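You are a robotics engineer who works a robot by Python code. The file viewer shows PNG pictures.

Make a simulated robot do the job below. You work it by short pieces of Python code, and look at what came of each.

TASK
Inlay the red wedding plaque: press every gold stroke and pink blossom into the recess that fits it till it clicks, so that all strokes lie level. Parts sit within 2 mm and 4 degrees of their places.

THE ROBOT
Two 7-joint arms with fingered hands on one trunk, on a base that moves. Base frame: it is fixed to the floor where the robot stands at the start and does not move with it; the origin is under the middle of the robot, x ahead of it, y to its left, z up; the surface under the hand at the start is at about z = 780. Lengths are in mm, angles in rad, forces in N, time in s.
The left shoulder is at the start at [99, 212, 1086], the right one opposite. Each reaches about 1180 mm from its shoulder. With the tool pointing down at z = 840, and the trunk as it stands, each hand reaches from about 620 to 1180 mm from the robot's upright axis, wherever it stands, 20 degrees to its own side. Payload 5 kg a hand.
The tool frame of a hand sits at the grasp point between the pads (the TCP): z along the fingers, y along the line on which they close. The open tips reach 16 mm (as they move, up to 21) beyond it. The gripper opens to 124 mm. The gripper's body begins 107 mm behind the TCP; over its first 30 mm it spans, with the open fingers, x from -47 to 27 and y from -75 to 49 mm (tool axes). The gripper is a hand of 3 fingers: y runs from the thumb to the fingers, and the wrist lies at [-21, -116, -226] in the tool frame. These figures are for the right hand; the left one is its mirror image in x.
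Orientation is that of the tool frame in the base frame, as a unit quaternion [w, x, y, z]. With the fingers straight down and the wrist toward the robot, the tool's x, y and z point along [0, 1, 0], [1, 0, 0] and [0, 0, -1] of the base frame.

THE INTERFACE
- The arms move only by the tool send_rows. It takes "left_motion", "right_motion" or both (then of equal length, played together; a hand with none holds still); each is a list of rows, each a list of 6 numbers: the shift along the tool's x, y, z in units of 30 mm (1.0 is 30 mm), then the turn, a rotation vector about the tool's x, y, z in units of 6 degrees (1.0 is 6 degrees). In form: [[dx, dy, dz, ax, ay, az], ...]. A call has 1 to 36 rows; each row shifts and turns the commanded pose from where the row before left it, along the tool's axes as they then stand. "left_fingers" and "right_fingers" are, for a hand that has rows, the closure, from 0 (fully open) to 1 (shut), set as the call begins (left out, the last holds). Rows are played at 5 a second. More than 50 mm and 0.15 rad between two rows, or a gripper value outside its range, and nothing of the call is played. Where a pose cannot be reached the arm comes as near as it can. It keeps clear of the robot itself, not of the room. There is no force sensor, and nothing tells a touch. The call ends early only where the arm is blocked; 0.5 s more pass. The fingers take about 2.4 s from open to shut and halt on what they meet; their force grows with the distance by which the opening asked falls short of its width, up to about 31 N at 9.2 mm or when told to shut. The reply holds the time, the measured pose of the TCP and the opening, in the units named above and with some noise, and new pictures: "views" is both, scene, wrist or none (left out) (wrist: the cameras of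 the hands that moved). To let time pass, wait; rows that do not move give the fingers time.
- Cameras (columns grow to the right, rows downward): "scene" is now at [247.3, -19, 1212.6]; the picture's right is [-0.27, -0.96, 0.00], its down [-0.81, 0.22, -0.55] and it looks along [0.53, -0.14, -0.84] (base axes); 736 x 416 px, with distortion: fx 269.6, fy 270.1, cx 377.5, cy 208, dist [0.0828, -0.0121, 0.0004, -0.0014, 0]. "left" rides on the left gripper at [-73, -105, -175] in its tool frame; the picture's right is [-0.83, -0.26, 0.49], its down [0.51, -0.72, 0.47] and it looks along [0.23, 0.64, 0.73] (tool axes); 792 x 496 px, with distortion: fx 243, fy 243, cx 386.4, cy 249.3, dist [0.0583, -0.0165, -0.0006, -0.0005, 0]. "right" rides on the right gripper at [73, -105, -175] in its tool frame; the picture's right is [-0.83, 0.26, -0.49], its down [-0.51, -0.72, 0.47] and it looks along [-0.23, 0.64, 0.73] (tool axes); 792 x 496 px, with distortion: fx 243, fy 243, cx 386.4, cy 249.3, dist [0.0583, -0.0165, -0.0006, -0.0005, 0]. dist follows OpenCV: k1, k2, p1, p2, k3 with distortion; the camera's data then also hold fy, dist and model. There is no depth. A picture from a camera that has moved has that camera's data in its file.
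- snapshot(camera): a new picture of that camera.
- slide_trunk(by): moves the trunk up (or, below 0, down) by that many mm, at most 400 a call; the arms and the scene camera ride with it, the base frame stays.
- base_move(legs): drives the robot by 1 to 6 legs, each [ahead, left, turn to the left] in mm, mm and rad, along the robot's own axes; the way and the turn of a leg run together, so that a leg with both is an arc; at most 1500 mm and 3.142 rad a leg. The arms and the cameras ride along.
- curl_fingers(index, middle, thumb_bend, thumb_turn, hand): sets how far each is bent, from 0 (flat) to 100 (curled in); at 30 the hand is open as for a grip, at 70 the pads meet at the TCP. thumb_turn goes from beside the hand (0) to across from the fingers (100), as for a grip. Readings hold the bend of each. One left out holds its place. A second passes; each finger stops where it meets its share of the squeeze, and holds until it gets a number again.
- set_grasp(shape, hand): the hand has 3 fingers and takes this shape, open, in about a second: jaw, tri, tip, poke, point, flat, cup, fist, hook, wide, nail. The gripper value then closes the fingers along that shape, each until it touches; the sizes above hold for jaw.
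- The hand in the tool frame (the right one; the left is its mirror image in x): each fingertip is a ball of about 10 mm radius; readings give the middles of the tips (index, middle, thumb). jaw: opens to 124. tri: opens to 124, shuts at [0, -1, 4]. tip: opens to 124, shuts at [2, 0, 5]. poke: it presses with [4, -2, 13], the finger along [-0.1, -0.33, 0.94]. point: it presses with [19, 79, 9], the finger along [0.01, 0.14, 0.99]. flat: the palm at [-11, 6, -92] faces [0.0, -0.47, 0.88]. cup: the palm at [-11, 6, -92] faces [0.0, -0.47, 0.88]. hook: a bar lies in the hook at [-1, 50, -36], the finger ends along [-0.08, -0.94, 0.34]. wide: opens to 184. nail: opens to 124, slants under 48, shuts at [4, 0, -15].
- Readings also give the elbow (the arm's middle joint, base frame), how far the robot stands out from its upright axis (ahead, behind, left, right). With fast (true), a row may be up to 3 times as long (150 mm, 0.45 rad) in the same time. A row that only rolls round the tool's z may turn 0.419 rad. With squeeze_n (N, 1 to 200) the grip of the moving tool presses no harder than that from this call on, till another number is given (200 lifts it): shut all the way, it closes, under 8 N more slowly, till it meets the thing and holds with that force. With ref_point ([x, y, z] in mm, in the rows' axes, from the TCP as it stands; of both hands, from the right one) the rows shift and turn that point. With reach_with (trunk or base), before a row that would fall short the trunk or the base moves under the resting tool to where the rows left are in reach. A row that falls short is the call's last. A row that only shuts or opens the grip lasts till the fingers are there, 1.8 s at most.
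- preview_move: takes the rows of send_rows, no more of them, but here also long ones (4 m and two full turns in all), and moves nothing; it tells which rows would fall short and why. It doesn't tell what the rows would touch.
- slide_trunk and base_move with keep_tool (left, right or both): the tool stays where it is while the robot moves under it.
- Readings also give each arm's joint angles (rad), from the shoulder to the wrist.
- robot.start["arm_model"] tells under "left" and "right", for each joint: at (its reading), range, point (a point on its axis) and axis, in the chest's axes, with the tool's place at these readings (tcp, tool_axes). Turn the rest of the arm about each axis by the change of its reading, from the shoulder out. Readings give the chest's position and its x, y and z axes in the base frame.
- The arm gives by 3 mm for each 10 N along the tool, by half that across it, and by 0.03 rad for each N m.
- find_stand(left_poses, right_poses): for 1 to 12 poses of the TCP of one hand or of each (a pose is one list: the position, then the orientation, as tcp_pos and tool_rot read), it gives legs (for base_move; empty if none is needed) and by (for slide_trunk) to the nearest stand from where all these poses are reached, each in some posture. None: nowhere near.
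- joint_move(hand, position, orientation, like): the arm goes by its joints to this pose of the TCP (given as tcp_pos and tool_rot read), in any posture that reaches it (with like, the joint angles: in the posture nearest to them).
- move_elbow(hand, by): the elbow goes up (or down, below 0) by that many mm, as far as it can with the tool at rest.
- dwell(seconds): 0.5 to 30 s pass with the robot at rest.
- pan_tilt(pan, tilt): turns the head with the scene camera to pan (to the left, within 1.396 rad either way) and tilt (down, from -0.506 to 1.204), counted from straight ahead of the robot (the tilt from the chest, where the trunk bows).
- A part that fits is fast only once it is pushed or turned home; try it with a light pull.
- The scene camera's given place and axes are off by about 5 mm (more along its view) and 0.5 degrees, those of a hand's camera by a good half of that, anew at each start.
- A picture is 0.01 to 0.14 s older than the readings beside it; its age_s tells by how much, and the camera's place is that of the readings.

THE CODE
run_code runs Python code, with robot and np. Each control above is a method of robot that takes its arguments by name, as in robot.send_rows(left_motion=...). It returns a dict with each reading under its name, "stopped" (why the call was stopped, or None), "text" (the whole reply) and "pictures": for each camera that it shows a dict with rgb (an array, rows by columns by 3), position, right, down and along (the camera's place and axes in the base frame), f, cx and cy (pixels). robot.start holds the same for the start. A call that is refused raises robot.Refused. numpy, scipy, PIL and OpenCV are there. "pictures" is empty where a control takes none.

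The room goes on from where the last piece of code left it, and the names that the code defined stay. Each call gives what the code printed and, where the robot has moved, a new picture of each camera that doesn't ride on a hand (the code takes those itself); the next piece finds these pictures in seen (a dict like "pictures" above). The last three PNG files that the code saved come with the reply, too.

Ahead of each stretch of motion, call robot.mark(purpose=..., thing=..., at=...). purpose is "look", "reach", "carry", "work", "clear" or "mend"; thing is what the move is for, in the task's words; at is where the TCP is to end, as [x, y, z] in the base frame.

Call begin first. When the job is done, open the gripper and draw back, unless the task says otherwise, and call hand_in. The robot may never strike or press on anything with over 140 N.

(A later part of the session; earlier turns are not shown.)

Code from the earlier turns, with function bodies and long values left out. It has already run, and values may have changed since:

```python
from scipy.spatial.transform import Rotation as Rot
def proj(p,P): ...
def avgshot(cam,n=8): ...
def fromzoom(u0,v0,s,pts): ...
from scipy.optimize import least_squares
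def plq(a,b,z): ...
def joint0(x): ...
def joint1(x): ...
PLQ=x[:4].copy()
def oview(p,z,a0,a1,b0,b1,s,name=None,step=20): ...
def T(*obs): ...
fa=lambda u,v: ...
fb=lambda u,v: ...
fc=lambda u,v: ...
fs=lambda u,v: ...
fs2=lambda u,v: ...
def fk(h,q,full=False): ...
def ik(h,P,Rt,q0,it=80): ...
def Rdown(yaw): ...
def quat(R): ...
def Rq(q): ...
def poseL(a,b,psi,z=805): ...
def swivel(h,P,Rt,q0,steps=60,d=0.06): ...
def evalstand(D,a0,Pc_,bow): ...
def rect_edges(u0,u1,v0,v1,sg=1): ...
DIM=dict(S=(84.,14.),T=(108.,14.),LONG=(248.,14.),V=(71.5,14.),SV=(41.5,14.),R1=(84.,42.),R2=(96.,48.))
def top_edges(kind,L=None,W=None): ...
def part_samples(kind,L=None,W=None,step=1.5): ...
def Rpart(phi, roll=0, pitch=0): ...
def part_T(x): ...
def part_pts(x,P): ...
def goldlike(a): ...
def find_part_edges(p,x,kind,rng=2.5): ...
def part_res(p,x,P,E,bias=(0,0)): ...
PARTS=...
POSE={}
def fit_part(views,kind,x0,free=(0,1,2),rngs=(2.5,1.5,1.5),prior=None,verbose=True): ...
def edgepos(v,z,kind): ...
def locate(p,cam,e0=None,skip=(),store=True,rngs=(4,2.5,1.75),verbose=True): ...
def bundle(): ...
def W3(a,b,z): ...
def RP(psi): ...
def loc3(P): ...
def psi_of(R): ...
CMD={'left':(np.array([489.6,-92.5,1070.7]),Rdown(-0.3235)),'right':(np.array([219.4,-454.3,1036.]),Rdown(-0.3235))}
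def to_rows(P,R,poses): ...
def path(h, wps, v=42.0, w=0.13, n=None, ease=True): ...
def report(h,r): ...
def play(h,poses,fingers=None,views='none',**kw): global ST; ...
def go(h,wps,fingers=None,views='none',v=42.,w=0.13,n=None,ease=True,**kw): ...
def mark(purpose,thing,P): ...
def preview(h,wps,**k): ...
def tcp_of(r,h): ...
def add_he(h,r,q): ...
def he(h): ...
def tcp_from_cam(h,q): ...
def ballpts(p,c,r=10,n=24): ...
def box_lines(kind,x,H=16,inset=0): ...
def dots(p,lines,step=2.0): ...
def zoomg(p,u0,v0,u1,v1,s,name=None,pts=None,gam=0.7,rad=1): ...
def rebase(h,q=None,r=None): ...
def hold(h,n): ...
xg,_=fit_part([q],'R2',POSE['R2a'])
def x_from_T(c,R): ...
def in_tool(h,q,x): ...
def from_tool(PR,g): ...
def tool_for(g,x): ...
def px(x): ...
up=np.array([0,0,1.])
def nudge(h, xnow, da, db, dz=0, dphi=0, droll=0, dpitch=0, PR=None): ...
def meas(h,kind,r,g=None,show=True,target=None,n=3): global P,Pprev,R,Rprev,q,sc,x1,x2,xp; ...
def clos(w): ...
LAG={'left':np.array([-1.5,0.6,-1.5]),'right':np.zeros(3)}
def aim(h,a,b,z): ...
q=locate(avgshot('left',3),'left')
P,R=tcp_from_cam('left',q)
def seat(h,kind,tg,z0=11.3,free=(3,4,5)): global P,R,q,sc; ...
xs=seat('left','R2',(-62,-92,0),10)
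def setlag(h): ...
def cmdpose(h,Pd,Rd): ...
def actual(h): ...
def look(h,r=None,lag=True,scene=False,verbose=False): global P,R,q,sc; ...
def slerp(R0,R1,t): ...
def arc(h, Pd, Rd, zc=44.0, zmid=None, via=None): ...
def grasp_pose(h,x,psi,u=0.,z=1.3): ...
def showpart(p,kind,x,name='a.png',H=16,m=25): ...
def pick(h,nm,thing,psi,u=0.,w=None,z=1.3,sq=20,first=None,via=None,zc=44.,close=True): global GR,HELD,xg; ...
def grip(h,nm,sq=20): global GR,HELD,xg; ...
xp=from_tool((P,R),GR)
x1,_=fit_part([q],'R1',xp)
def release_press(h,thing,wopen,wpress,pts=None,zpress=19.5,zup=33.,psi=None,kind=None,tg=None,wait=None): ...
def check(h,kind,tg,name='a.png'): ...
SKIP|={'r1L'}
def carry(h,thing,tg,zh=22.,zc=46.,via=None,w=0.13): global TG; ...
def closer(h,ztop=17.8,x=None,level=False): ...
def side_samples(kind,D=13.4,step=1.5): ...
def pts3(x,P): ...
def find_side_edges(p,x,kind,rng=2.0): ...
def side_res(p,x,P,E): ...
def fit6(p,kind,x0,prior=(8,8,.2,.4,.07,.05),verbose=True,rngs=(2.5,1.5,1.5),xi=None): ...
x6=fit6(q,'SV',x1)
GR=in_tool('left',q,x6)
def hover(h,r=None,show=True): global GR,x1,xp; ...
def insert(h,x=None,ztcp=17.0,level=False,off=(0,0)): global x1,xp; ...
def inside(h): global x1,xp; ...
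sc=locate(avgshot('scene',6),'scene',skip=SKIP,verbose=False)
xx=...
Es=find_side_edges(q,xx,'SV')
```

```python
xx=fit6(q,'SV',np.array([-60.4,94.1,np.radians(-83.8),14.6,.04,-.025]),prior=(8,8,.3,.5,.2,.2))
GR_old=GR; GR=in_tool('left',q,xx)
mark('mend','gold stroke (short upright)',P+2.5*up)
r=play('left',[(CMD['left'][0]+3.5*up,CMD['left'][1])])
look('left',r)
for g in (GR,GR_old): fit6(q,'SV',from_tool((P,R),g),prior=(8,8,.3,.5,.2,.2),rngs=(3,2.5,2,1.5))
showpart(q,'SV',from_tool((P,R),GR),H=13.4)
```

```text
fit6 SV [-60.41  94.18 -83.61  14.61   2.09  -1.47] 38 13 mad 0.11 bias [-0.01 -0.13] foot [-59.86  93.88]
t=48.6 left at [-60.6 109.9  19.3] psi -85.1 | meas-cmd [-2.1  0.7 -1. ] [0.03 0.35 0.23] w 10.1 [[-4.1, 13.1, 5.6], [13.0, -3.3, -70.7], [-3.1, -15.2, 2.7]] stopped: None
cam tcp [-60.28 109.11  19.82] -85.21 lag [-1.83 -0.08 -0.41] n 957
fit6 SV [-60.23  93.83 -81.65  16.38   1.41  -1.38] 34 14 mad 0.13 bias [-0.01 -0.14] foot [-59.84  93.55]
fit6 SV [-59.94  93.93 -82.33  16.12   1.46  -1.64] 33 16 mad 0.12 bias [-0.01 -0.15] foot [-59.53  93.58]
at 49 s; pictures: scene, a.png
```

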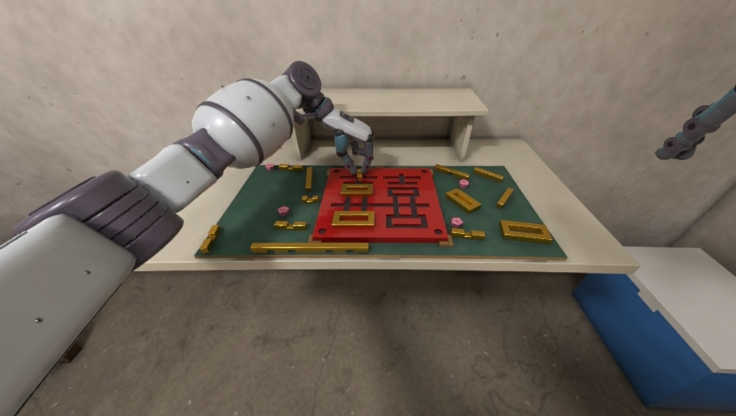

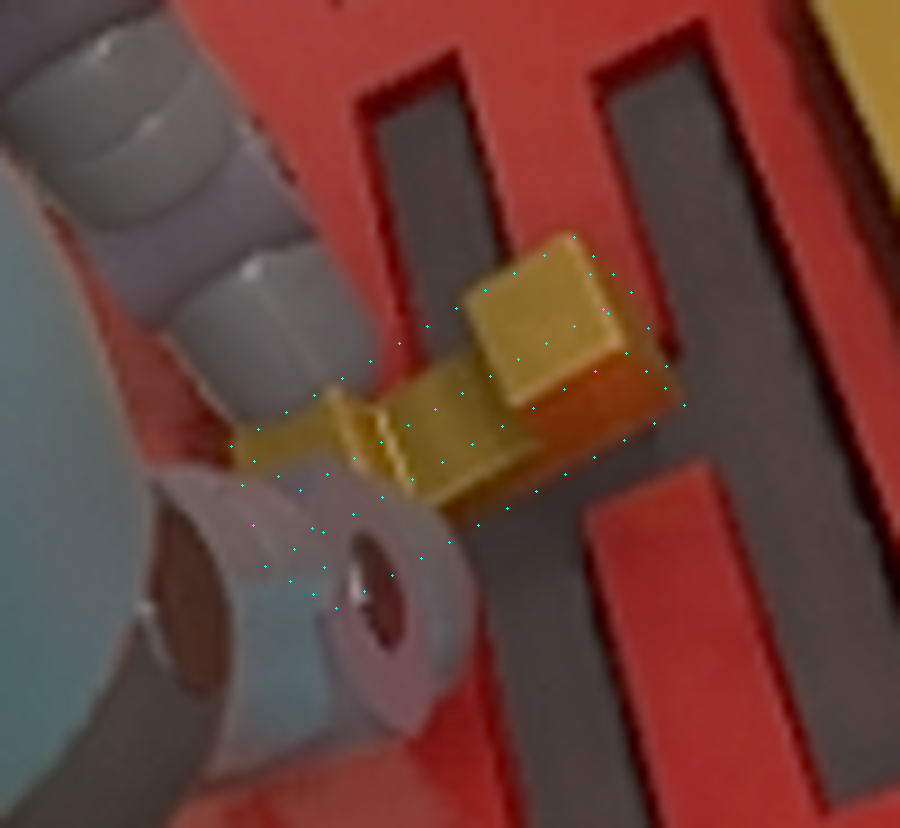

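```python
x1=fit6(q,'SV',from_tool((P,R),GR),prior=(8,8,.3,.5,.2,.2),rngs=(3,2.5,2,1.5)); GR=in_tool('left',q,x1)
dphi=-np.degrees(x1[2]-TG[2])
A=nudge('left',x1,TG[0]-x1[0],TG[1]-x1[1],17.6-x1[3],dphi,droll=-np.degrees(x1[4]),PR=(P,R))
P0,R0=CMD['left']
r=play('left',[(0.5*(P0+A[0])+0.8*up,slerp(R0,A[1],.5)),A])
hover('left',r)
```

```text
fit6 SV [-60.23  93.83 -81.65  16.38   1.41  -1.38] 34 14 mad 0.13 bias [-0.01 -0.14] foot [-59.84  93.55]
t=49.4 left at [-57.6 110.4  19.6] psi -93.6 | meas-cmd [ 0.3  1.2 -1.8] [-0.04  0.    0.32] w 9.8 [[-4.1, 13.1, 4.8], [13.0, -3.3, -70.7], [-2.3, -15.1, 3.1]] stopped: None
cam tcp [-58.59 109.67  20.18] -93.62 lag [-0.68  0.46 -1.22] n 947
pred  [-60.86  94.53 -90.06  16.86   0.02  -1.63]
fit6 SV [-61.21  94.29 -92.73  16.88  -1.26  -1.03] 38 16 mad 0.13 bias [-0.01 -0.15] foot [-61.53  94.05]
error a,b,phi [ 0.79  0.29 -2.73]
at 49 s; pictures: scene, a.png
```

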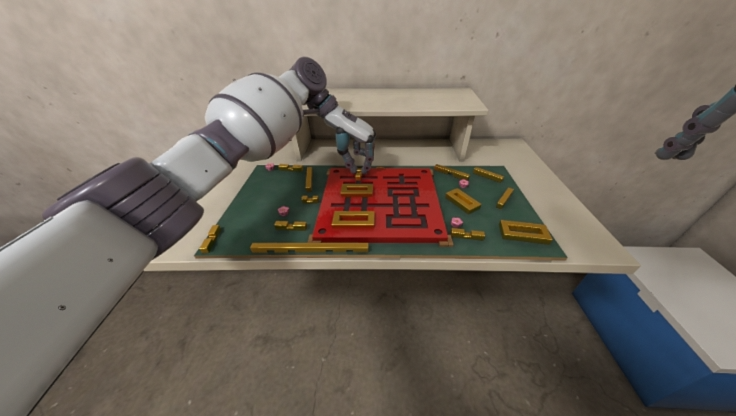

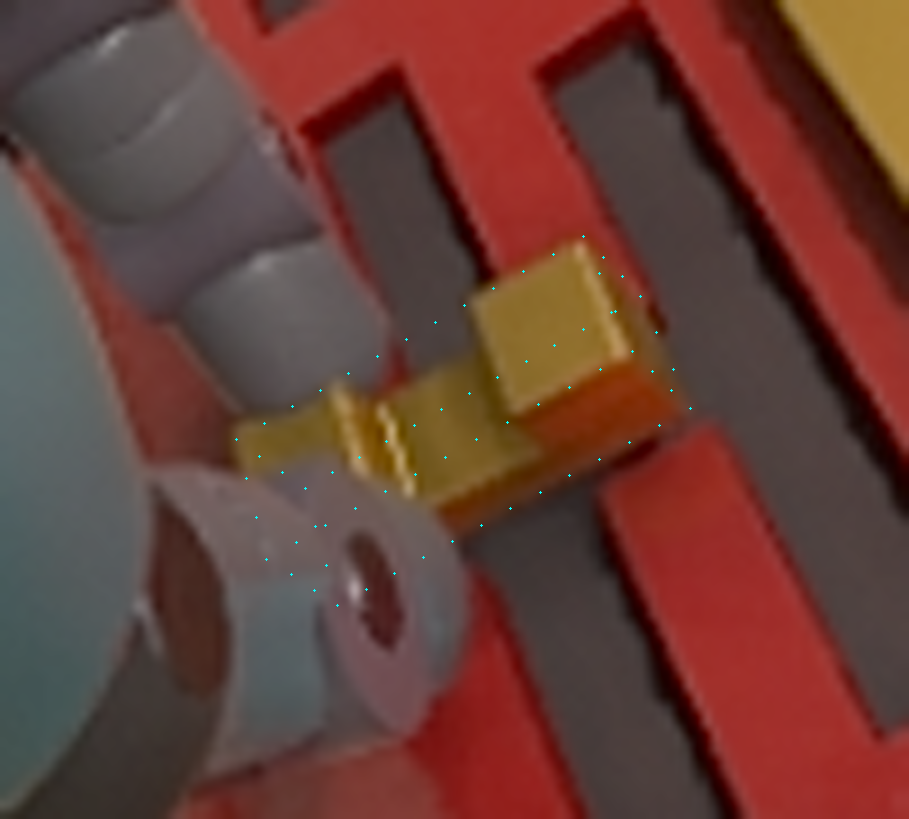

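```python
closer('left',17.2,x1,level=False)
```

```text
t=50.0 left at [-59.1 109.4  21.9] psi -90.6 | meas-cmd [0.4 0.4 0.1] [0.47 0.09 0.01] w 10.5 [[-3.1, 12.9, 5.0], [13.0, -3.3, -70.7], [-2.3, -15.1, 3.1]] stopped: None
cam tcp [-60.24 108.8   21.5 ] -90.67 lag [-0.8  -0.23 -0.22] n 957
pred  [-62.08  93.3  -89.77  18.23  -1.61  -1.1 ]
fit6 SV [-62.3   93.54 -90.18  18.22  -1.51  -1.46] 38 16 mad 0.1 bias [-0.02 -0.13] foot [-62.66  93.19]
error a,b,phi [-0.3  -0.46 -0.18]
at 50 s; pictures: scene, a.png
```

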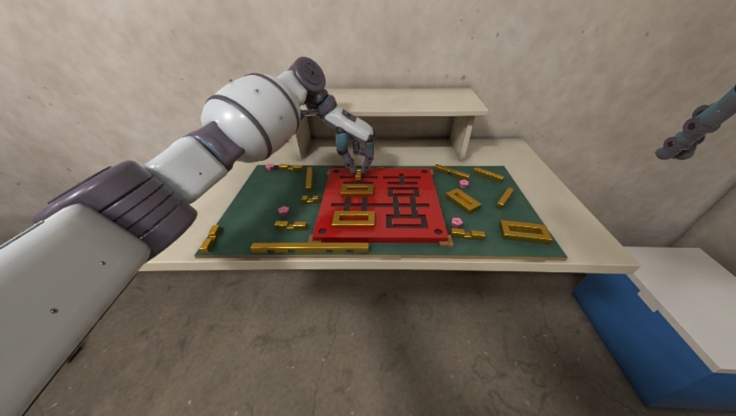

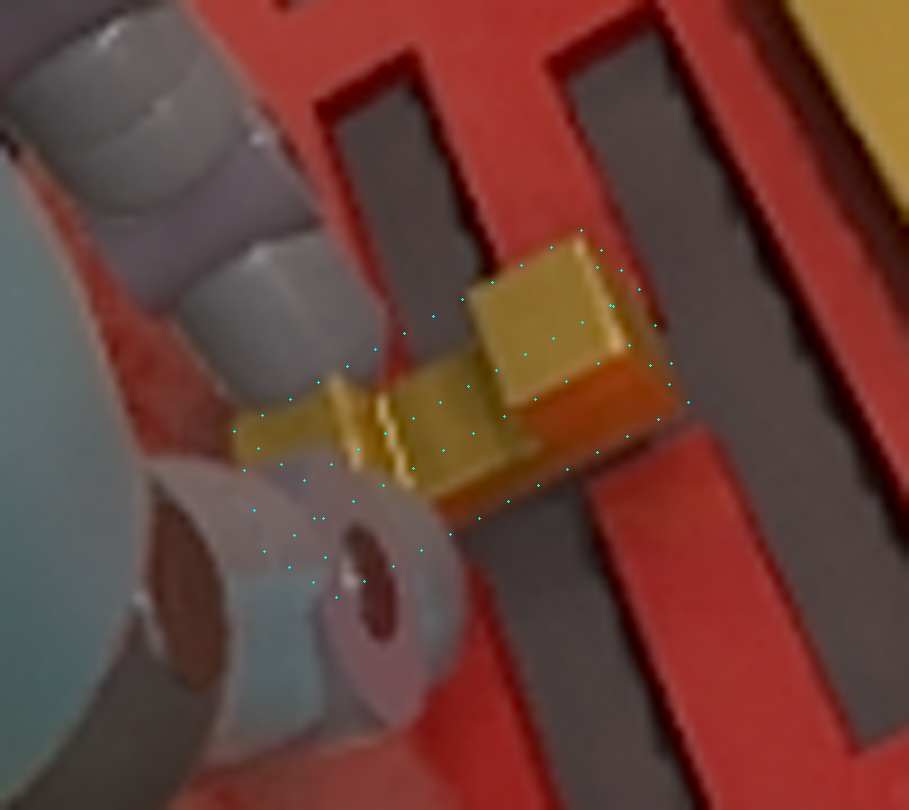

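```python
mark('carry','gold stroke (short upright)',P-4*up)
insert('left',ztcp=17.5,off=(0.3,0.35))
```

```text
t=50.9 left at [-59.4 111.1  17.8] psi -90.6 | meas-cmd [-0.5  1.3  0.1] [0.47 0.09 0.18] w 10.1 [[-3.1, 12.9, 5.0], [13.0, -3.3, -70.7], [-1.1, -14.8, 2.5]] stopped: None
cam tcp [-60.48 110.04  18.17] -90.68 lag [-1.59  0.2   0.45] n 948
pred  [-62.54  94.78 -90.19  14.88  -1.5   -1.43]
fit6 SV [-62.47  95.2  -90.21  14.9   -1.59   0.12] 39 16 mad 0.11 bias [-0.01 -0.14] foot [-62.85  95.23]
at 51 s; pictures: scene, a.png
```

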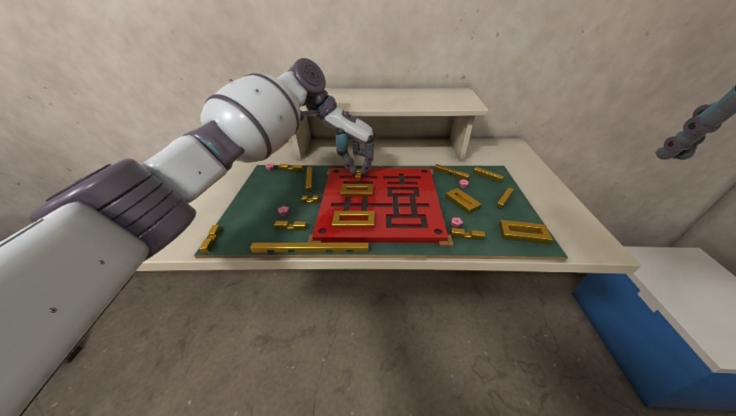

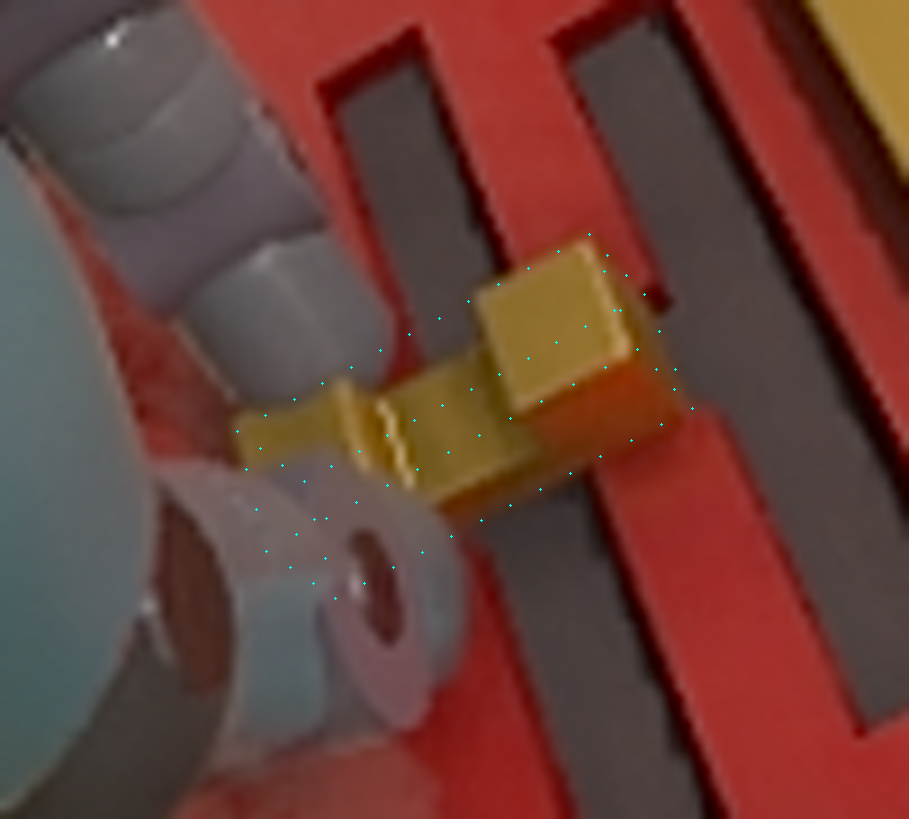

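```python
r=play('left',[nudge('left',x1,0.7,-1.1,-0.8,0,PR=(P,R))])
inside('left')
```

```text
t=51.4 left at [-58.7 109.   16.4] psi -90.6 | meas-cmd [-0.5  0.3 -0.5] [0.47 0.09 0.18] w 10.1 [[-3.1, 12.9, 5.0], [13.0, -3.3, -70.7], [-1.1, -14.8, 2.5]] stopped: None
cam tcp [-59.76 108.87  17.56] -90.69 lag [-1.57  0.12  0.64] n 949
pred  [-61.82  93.61 -90.2   14.27  -1.5   -1.44]
fit6 SV [-62.1   93.99 -90.01  14.25  -1.21   1.12] 39 15 mad 0.12 bias [-0.01 -0.16] foot [-62.4   94.27]
at 51 s; pictures: scene, a.png
```

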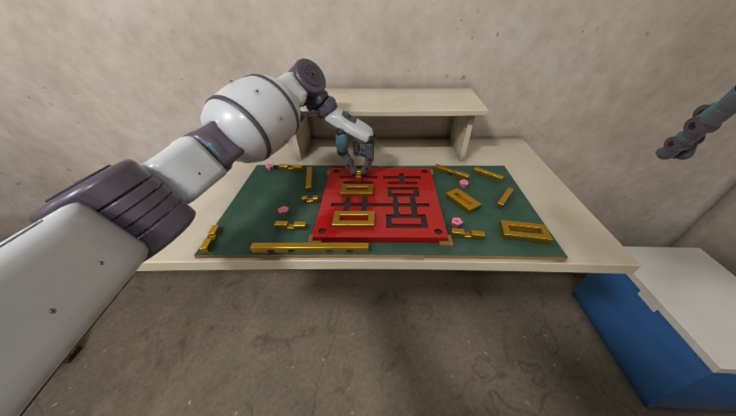

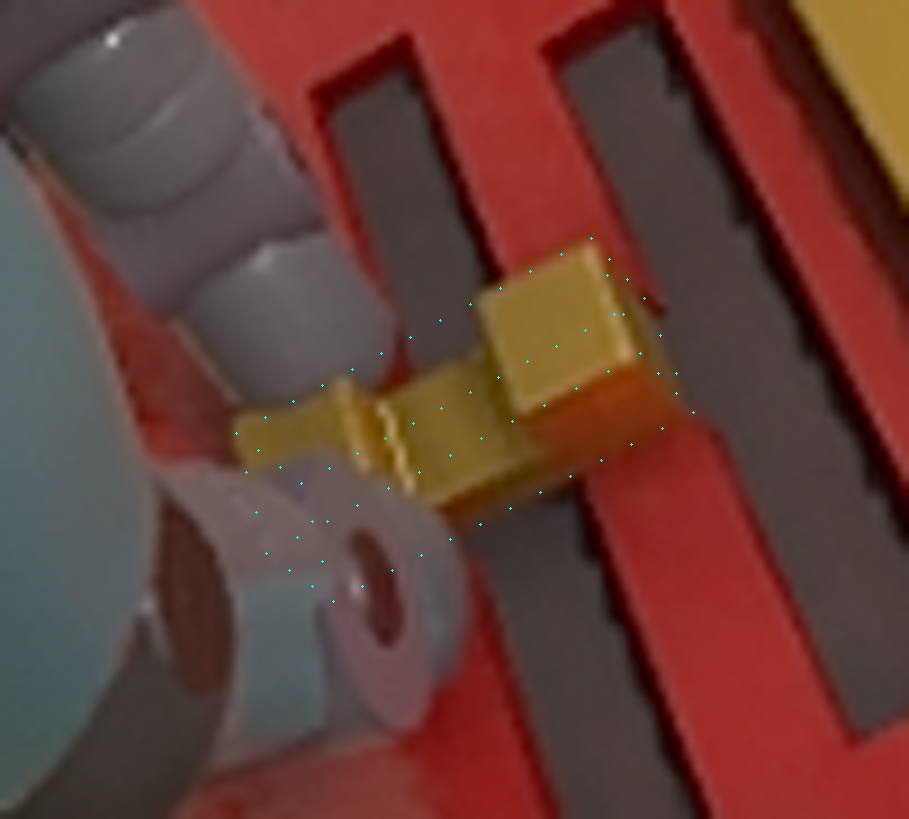

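```python
PMID={'left':np.array([-1.8,-1.0,0]),'right':np.array([1.8,-1.0,0])}
def ppose(h,ab,z,Rp): return cmdpose(h,W3(ab[0],ab[1],z)-Rp@PMID[h],Rp)
def release(h,thing,wopen,ab,psi,zup=33.,fit=True):
    global xs
    P0,R0=CMD[h]; mark('work',thing,W3(ab[0],ab[1],27)); A=ppose(h,ab,zup,RP(psi))
    r=play(h,[(P0+0.3*up,R0),(P0+1.5*up,R0),(P0+10*up,R0),(0.5*(P0+A[0])*[1,1,0]+A[0]*up,slerp(R0,A[1],.5)),A],fingers=clos(wopen))
    look(h,r)
    if fit:
        kind=PARTS[HELD][0]; xs=fit6(q,kind,np.r_[TG,11.6,0,0],prior=(.4,1.5,.01,3,.01,.1) if abs(np.sin(TG[2]))>.7 else (1.5,.4,.01,3,.01,.1),rngs=(3,2,1.5)) if False else fit_part([q],kind,[*TG,11.6],free=(3,5))[0]
        fit_part([q],kind,[*TG,11.6],free=(0,1,2)); showpart(q,kind,xs,H=xs[3])
LAG['left']=np.array([-1.4,0.1,-0.4])
release('left','gold stroke (short upright)',22,(-62,106),-90)
```

```text
t=53.7 left at [-59.9 108.1  33.3] psi -90.1 | meas-cmd [-0.3  0.4 -0.1] [0.4  0.   0.22] w 20.4 [[-1.9, 20.4, 4.6], [12.7, -4.9, -59.1], [-0.3, -21.5, 3.9]] stopped: None
cam tcp [-60.44 106.98  33.15] -90.2 lag [-0.84 -0.72 -0.25] n 988
SV [-62.    94.   -90.    10.57   0.     1.1 ] [42] mad 0.15 bias [-0.01 -0.02]
SV [-62.44  93.56 -90.98  11.6    0.     0.  ] [42] mad 0.06 bias [-0.03 -0.03]
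at 54 s; pictures: scene, a.png
```

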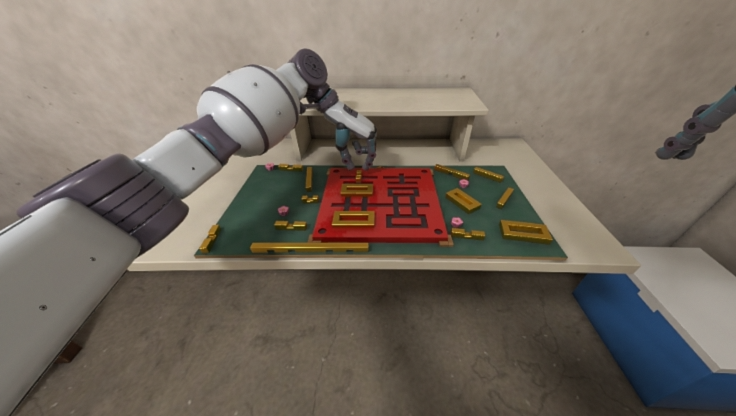

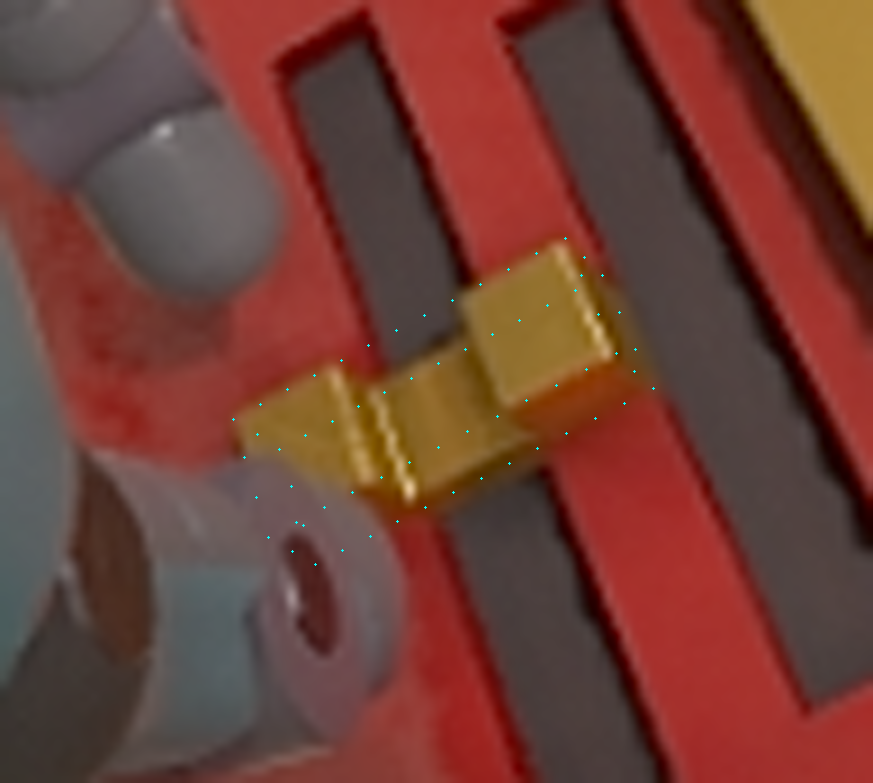

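```python
def press(h,pts,psi,wpress=0,zpress=19.5,zup=33.,wait=1,kind=None,tg=None,chk=True):
    Rp=RP(psi); P0,R0=CMD[h]; A=ppose(h,pts[0],zup-1,Rp)
    poses=[(P0+(A[0]-P0)*(i+1)/wait,slerp(R0,A[1],(i+1)/wait)) for i in range(wait)]
    for i,ab in enumerate(pts):
        if i:
            a0=np.array(pts[i-1],float); a1=np.array(ab,float); k=max(1,int(np.ceil(np.linalg.norm(a1-a0)/32)))
            poses+=[ppose(h,a0,zup-2,Rp)]+[ppose(h,a0+(a1-a0)*(j+1)/k,zup+(2 if j<k-1 else 0),Rp) for j in range(k)]
        poses+=[ppose(h,ab,z,Rp) for z in (28.5,(28+zpress)/2,zpress,zpress)]
    r=play(h,poses,fingers=clos(wpress))
    if chk: return check(h,kind or PARTS[HELD][0],TG if tg is None else tg)
press('left',[(-62,106)],-90,wait=2);
```

```text
t=55.4 left at [-60.1 108.9  25.3] psi -89.9 | meas-cmd [0.  0.3 5.5] [0.29 0.35 0.19] w 0.1 [[-6.8, 6.6, 5.4], [13.7, -4.7, -63.7], [0.1, -6.3, 3.6]] stopped: None
cam tcp [-60.61 108.08  24.47] -89.71 lag [-0.45 -0.45  4.73] n 974
SV [-62.    94.   -90.     8.98   0.    -2.23] [26] mad 0.11 bias [-0.01 -0.01]
SV [-62.04  93.71 -89.76   9.7    0.     0.  ] [26] mad 0.11 bias [-0.03 -0.03]
at 55 s; pictures: scene, a.png
```

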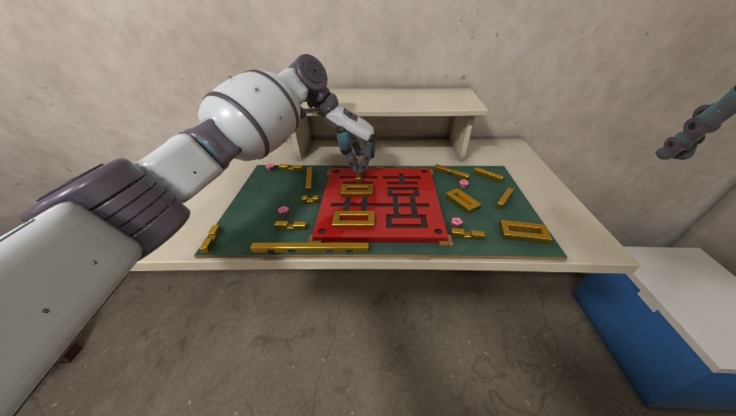

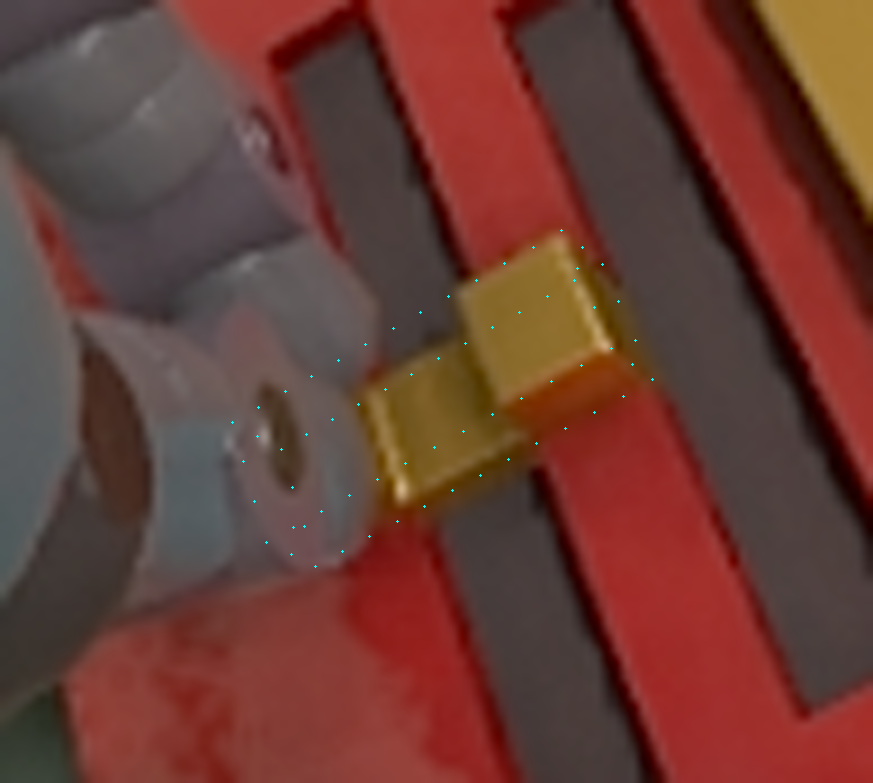

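```python
SKIP|={'svL'}
PMID={'left':np.array([-3.0,0.,0]),'right':np.array([3.0,0.,0])}
def grasp_pose(h,x,psi,u=0.,z=2.6,narrow=None):
    narrow=NARROW if narrow is None else narrow
    Rg=RP(psi)@Rot.from_rotvec([np.radians(-3 if narrow else -1),0,0]).as_matrix(); a=x[0]+u*np.cos(x[2]); b=x[1]+u*np.sin(x[2])
    sx=-1 if h=='left' else 1
    m=np.array([1.6*sx,-1.8,0]) if narrow else np.array([0.4*sx,-1.0,0])
    return W3(a,b,z)-RP(psi)@m,Rg
def pick(h,nm,thing,psi,u=0.,w=22,z=2.6,sq=20,via=None,zc=44.,close=True,narrow=True):
    global NARROW
    NARROW=narrow
    kind=PARTS[nm][0]; x=POSE[nm]; Pd,Rd=grasp_pose(h,x,psi,u,z)
    mark('reach',thing,Pd)
    r=go(h,arc(h,*cmdpose(h,Pd,Rd),zc=zc,via=via),fingers=clos(w))
    if r['stopped']: raise RuntimeError('stopped')
    look(h,r); POSE[nm],_=fit_part([q],kind,POSE[nm]); err=R.T@(P-grasp_pose(h,POSE[nm],psi,u,z)[0]); print('grasp error (tool axes)',np.round(err,1))
    if not close or abs(err[0])>2.6 or abs(err[1])>3 or abs(err[2])>1.8: showpart(q,kind,POSE[nm]); print('NOT CLOSED'); return False
    grip(h,nm,sq); return True
def grip(h,nm,sq=20):
    global GR,xg,HELD
    kind=PARTS[nm][0]
    r=play(h,hold(h,3),fingers=1.0,squeeze_n=sq)
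    look(h,r); xg=bestfit(q,kind,POSE[nm],prior=(8,8,.2,.3,.05,.02)); GR=in_tool(h,q,xg); HELD=nm; print('in tool',np.round(GR[0],2)); showpart(q,kind,xg,H=13.4)
def bestfit(p,kind,x0,prior=(8,8,.2,.4,.07,.05)):
    best=None; Pt,_=part_samples(kind); Ps,_=side_samples(kind); L=DIM[kind][0]; da=min(0.07,4/L)
    v=np.array([-np.sin(x0[2]),np.cos(x0[2])])
    for dv,dp in ((0,0),(2,0),(-2,0),(0,da),(0,-da),(2,da),(-2,-da),(2,-da),(-2,da)):
        x=np.array(x0,float); x[:2]+=dv*v; x[2]+=dp
        x=fit6(p,kind,x,prior,verbose=False,rngs=(3,2,1.5),xi=x0)
        s=np.sum(np.exp(-(part_res(p,x,Pt,find_part_edges(p,x,kind,1.5))/0.4)**2))+np.sum(np.exp(-(side_res(p,x,Ps,find_side_edges(p,x,kind,1.5))/0.5)**2))-0.5*np.sum(((x-x0)/np.array(prior))**2)
        if best is None or s>best[0]+0.3: best=(s,x)
    return fit6(p,kind,best[1],prior,rngs=(1.5,1.5),xi=x0)
def hover(h,r=None,show=True):
    global xp,x1,GR
    kind=PARTS[HELD][0]
    look(h,r); xp=from_tool((P,R),GR); print('pred ',px(xp))
    x1=bestfit(q,kind,xp); GR=in_tool(h,q,x1)
    print('error a,b,phi',np.round([x1[0]-TG[0],x1[1]-TG[1],np.degrees((x1[2]-TG[2]+np.pi)%(2*np.pi)-np.pi)],2))
    if show: showpart(q,kind,x1,H=13.4)
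def inside(h):
    global x1,xp
    kind=PARTS[HELD][0]
    look(h,None,lag=False); xp=from_tool((P,R),GR); print('pred ',px(xp))
    x1=bestfit(q,kind,xp,prior=(8,8,.2,.5,.08,.06)); showpart(q,kind,x1,H=13.4)
LAG['left']=np.array([-0.9,0.0,-0.6])
ok=pick('left','SV1','gold stroke (short upright)',np.degrees(POSE['SV1'][2]),u=-13.5,w=22)
fit_part([q],'SV',[-62,94,-np.pi/2,9.7],free=(3,5));
```

```text
t=59.3 left at [-199.     6.1    2.3] psi 1.8 | meas-cmd [-0.   2.7 -0.9] [-0.34  0.5   0.15] w 23.8 [[-1.3, 20.3, 4.8], [12.6, -4.0, -56.6], [-0.4, -22.1, 4.2]] stopped: None
cam tcp [-201.1     5.14    3.8 ] 1.64 lag [-2.15  1.72  0.6 ] n 659
SV [-184.66    2.3     1.77   -2.7     0.      0.  ] [43] mad 0.09 bias [-0.   -0.07]
grasp error (tool axes) [ 1.3  1.6 -1.1]
t=61.2 left at [-198.6    4.5    7.2] psi 1.9 | meas-cmd [0.3 1.1 4. ] [-0.55  0.2   0.05] w 10.9 [[-3.3, 11.6, 3.2], [12.5, -4.0, -68.3], [-0.2, -7.2, 1.6]] stopped: None
cam tcp [-200.07    5.05    6.61] 1.96 lag [-1.11  1.62  3.41] n 668
fit6 SV [-185.21    3.45   -8.89   -2.69    1.47   -0.36] 11 25 mad 0.06 bias [ 0.   -0.13] foot [-185.07    3.79]
in tool [-14.82  -2.73   9.09]
SV [-62.    94.   -90.     9.35   0.     0.65] [51] mad 0.15 bias [-0.01  0.04]
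at 61 s; pictures: scene, a.png
```

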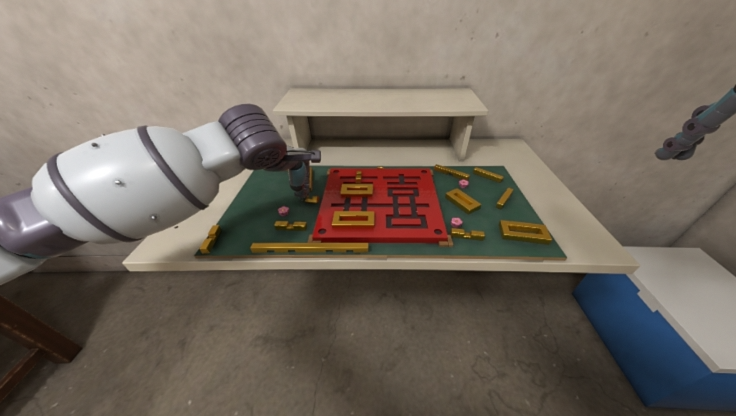

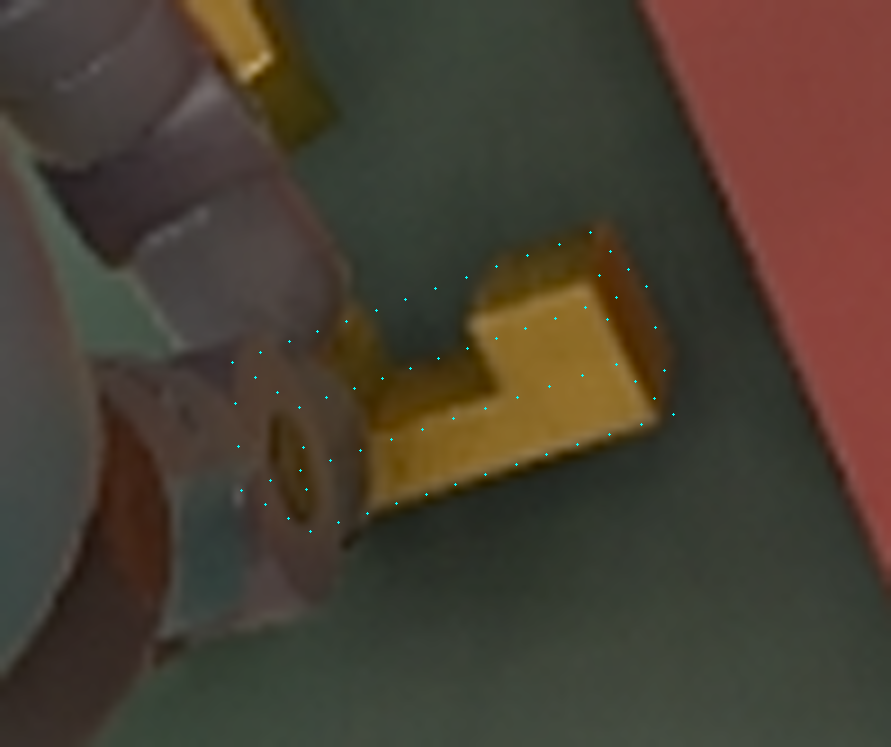

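```python
zoomg(q,360,270,440,345,14,'a.png')
sc=locate(avgshot('scene',6),'scene',skip=SKIP,verbose=False); zoomg(sc,285,180,330,215,24,'b.png')
qr=locate(avgshot('right',6),'right',skip=SKIP); u=proj(qr,W3(-185,2,-8))[0]; print(u); zoomg(qr,u[0]-30,u[1]-25,u[0]+30,u[1]+25,16,'c.png');
```

```text
right n 982 mad 0.065 e [ 0.8  -0.8   1.66] [0.03 0.1  0.11]
[41.71066513 38.5222035 ]
at 61 s; pictures: a.png, b.png, c.png
```

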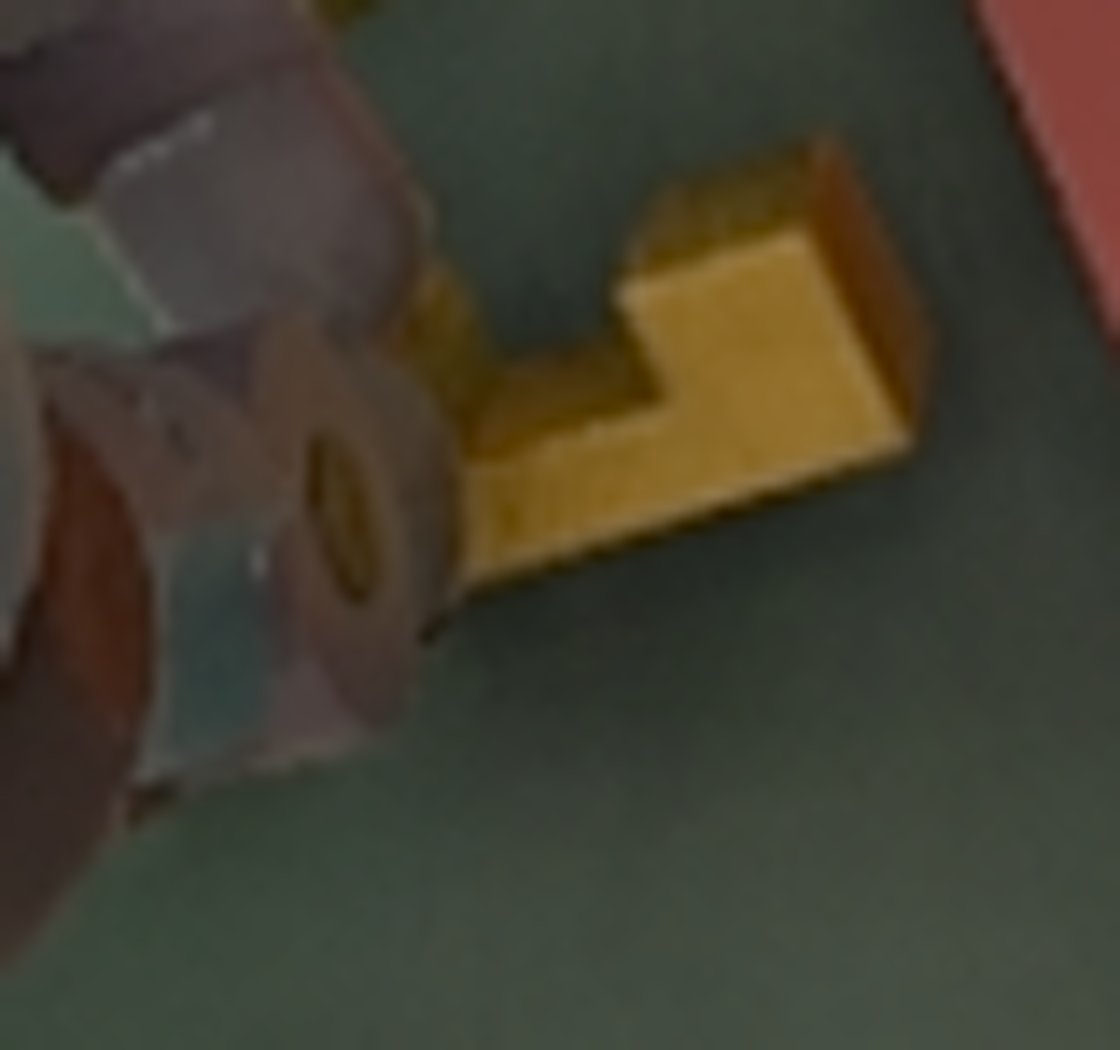

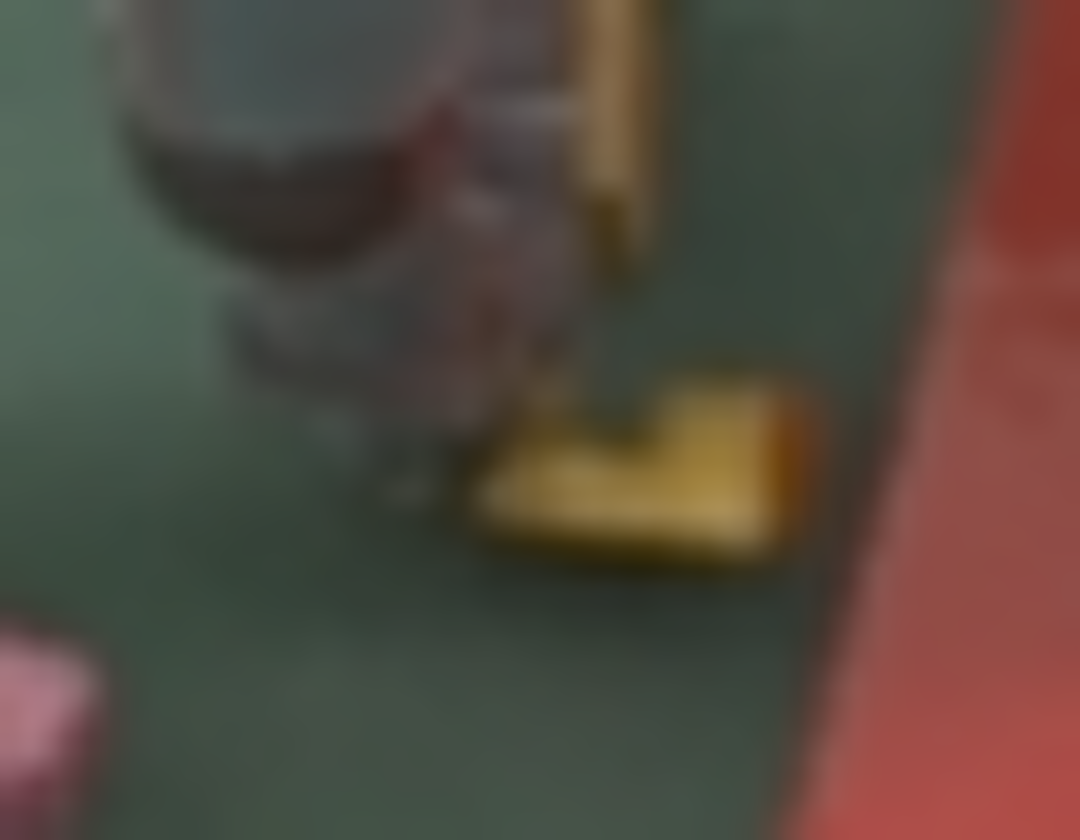

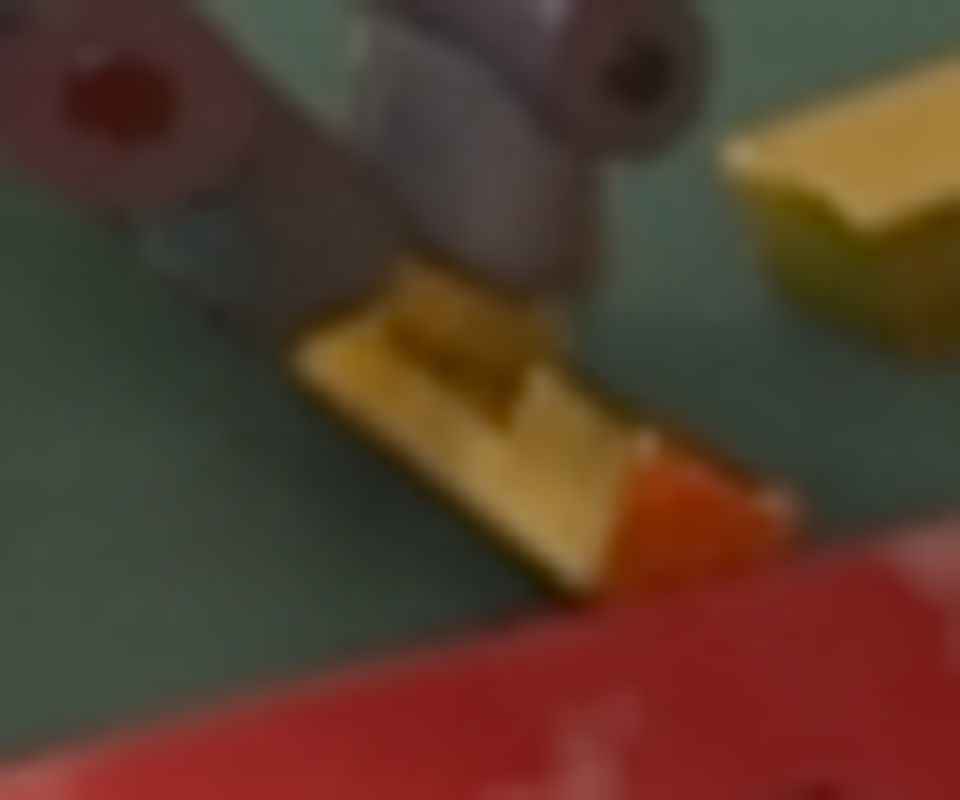

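```python
Pm=np.array([[20.5,-7,0],[20.5,7,0],[7.3,-7,0],[7.3,-7,-8],[20.5,-7,-14],[20.5,7,-14]],float)
uvm=fromzoom(360,270,14,[(808,228),(828,128),(612,285),(668,400),(915,445),(935,340)])
ur=fromzoom(int(u[0]-30),int(u[1]-25),16,[(640,430),(800,505),(535,360)])
def f(x):
    piv=pts3(x,np.array([[-20,5,-16.],[20,5,-16.]]))
    return np.r_[(proj(q,pts3(x,Pm))-uvm).ravel()/0.6,(proj(qr,pts3(x,Pm[:3]))-ur).ravel()/0.7,(piv[:,2]-PLQ[2]+18.7)/0.4]
so=least_squares(f,np.array([-185,8,-0.1,-1,-0.6,0]),x_scale=[1,1,.02,1,.02,.02]); xt=so.x; print(px(xt),np.round(so.fun,1))
piv=pts3(xt,np.array([[-13.9,5,-16.]]))[0]; ax=part_T(xt)[1][:,0]; print(loc3(piv),ax,loc3(P))
zoomg(q,360,270,440,345,14,'a.png',dots(q,box_lines('SV',xt,14),1.5))
def about(PR,pt,axis,deg,dz=0):
    dR=Rot.from_rotvec(axis/np.linalg.norm(axis)*np.radians(deg)).as_matrix(); return (pt+dR@(PR[0]-pt)+dz*up,dR@PR[1])
axh=ax*[1,1,0]
pivc=piv+(CMD['left'][0]-P)
print(loc3(about((P,R),piv,axh,20)[0]))
r=robot.preview_move(left_motion=to_rows(*CMD['left'],[about(CMD['left'],pivc,axh,d) for d in (4,8,12,16,20)])); print(r['text'])
```

```text
[-183.89    8.33   -9.65   -2.89  -39.29   -0.5 ] [-0.4  0.2  1.4  1.1 -0.2  1.3 -0.3  1.1 -1.4 -1.6 -0.4 -1.4  0.4  1.7
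  0.6  1.9 -0.2  0.3  0.3  1. ]
[-198.50533564    4.41833926  -18.55109155] [-0.46815336 -0.88361116  0.0079838 ] [-200.06622858    5.04640963    6.60793099]
[-201.48821068   -3.46232282    5.2145327 ]
every row is in reach
left fingertips at the last pose, as now bent (base frame): [[669.0, 50.0, 810.0], [634.0, 82.0, 869.0], [653.0, 58.0, 806.0]]
at 61 s; pictures: scene, a.png
```

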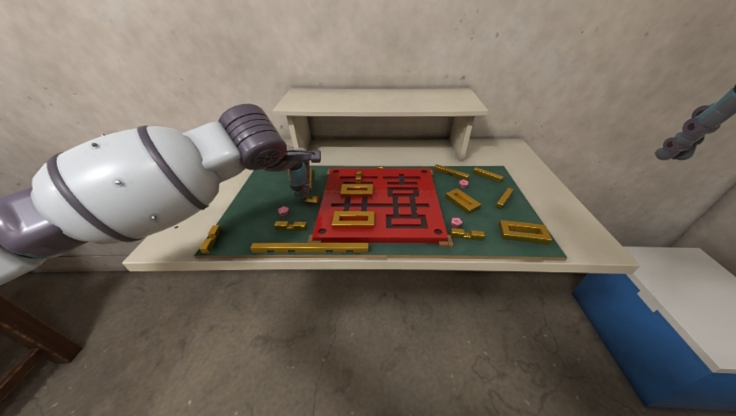

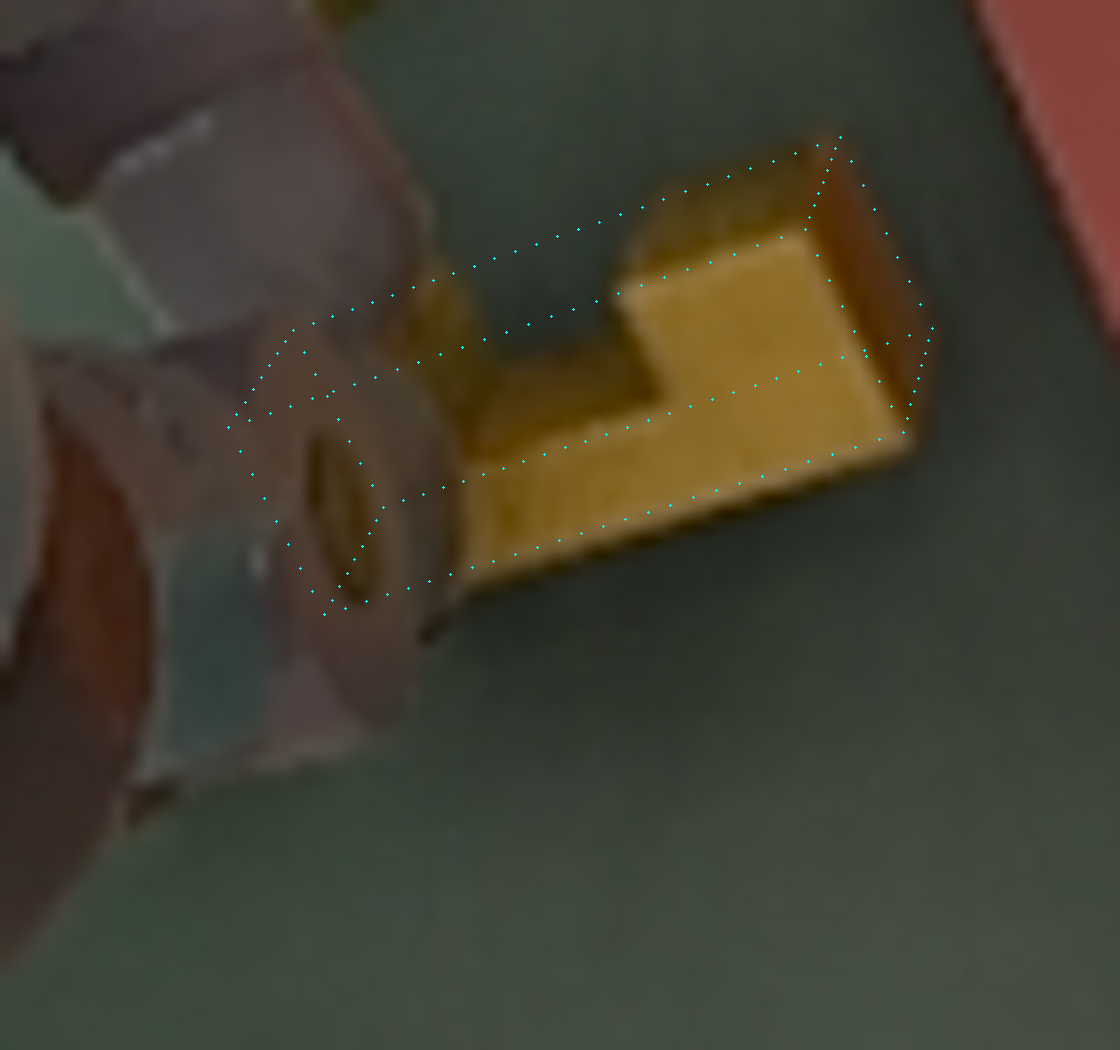

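```python
mark('mend','gold stroke (short upright)',about((P,R),piv,axh,20)[0])
C0=CMD['left']
r=play('left',[about(C0,pivc,axh,d) for d in (3,7,11,15,18,20)])
look('left',None,lag=False)
Tp=about(part_T(xt),piv,axh,20); xe=x_from_T(*Tp); print(px(xe))
zoomg(q,360,270,440,345,14,'a.png',dots(q,box_lines('SV',xe,14),1.5))
qr=locate(avgshot('right',6),'right',skip=SKIP); zoomg(qr,u[0]-30,u[1]-25,u[0]+30,u[1]+25,16,'c.png',dots(qr,box_lines('SV',xe,14),2));
```

```text
t=62.9 left at [-200.7   -3.5    5.3] psi 2.7 | meas-cmd [-0.3  1.5  3.5] [-0.51  0.2   0.23] w 9.0 [[-4.1, 11.3, 4.2], [14.5, -3.0, -71.3], [-0.2, -7.2, 1.6]] stopped: None
cam tcp [-201.31   -4.05    5.21] 2.76 lag [-0.94  1.03  3.4 ] n 593
[-184.83    2.67   -9.72   -1.69  -19.29   -0.44]
right n 987 mad 0.065 e [ 0.96 -0.87  1.61] [0.02 0.09 0.11]
at 63 s; pictures: scene, a.png, c.png
```

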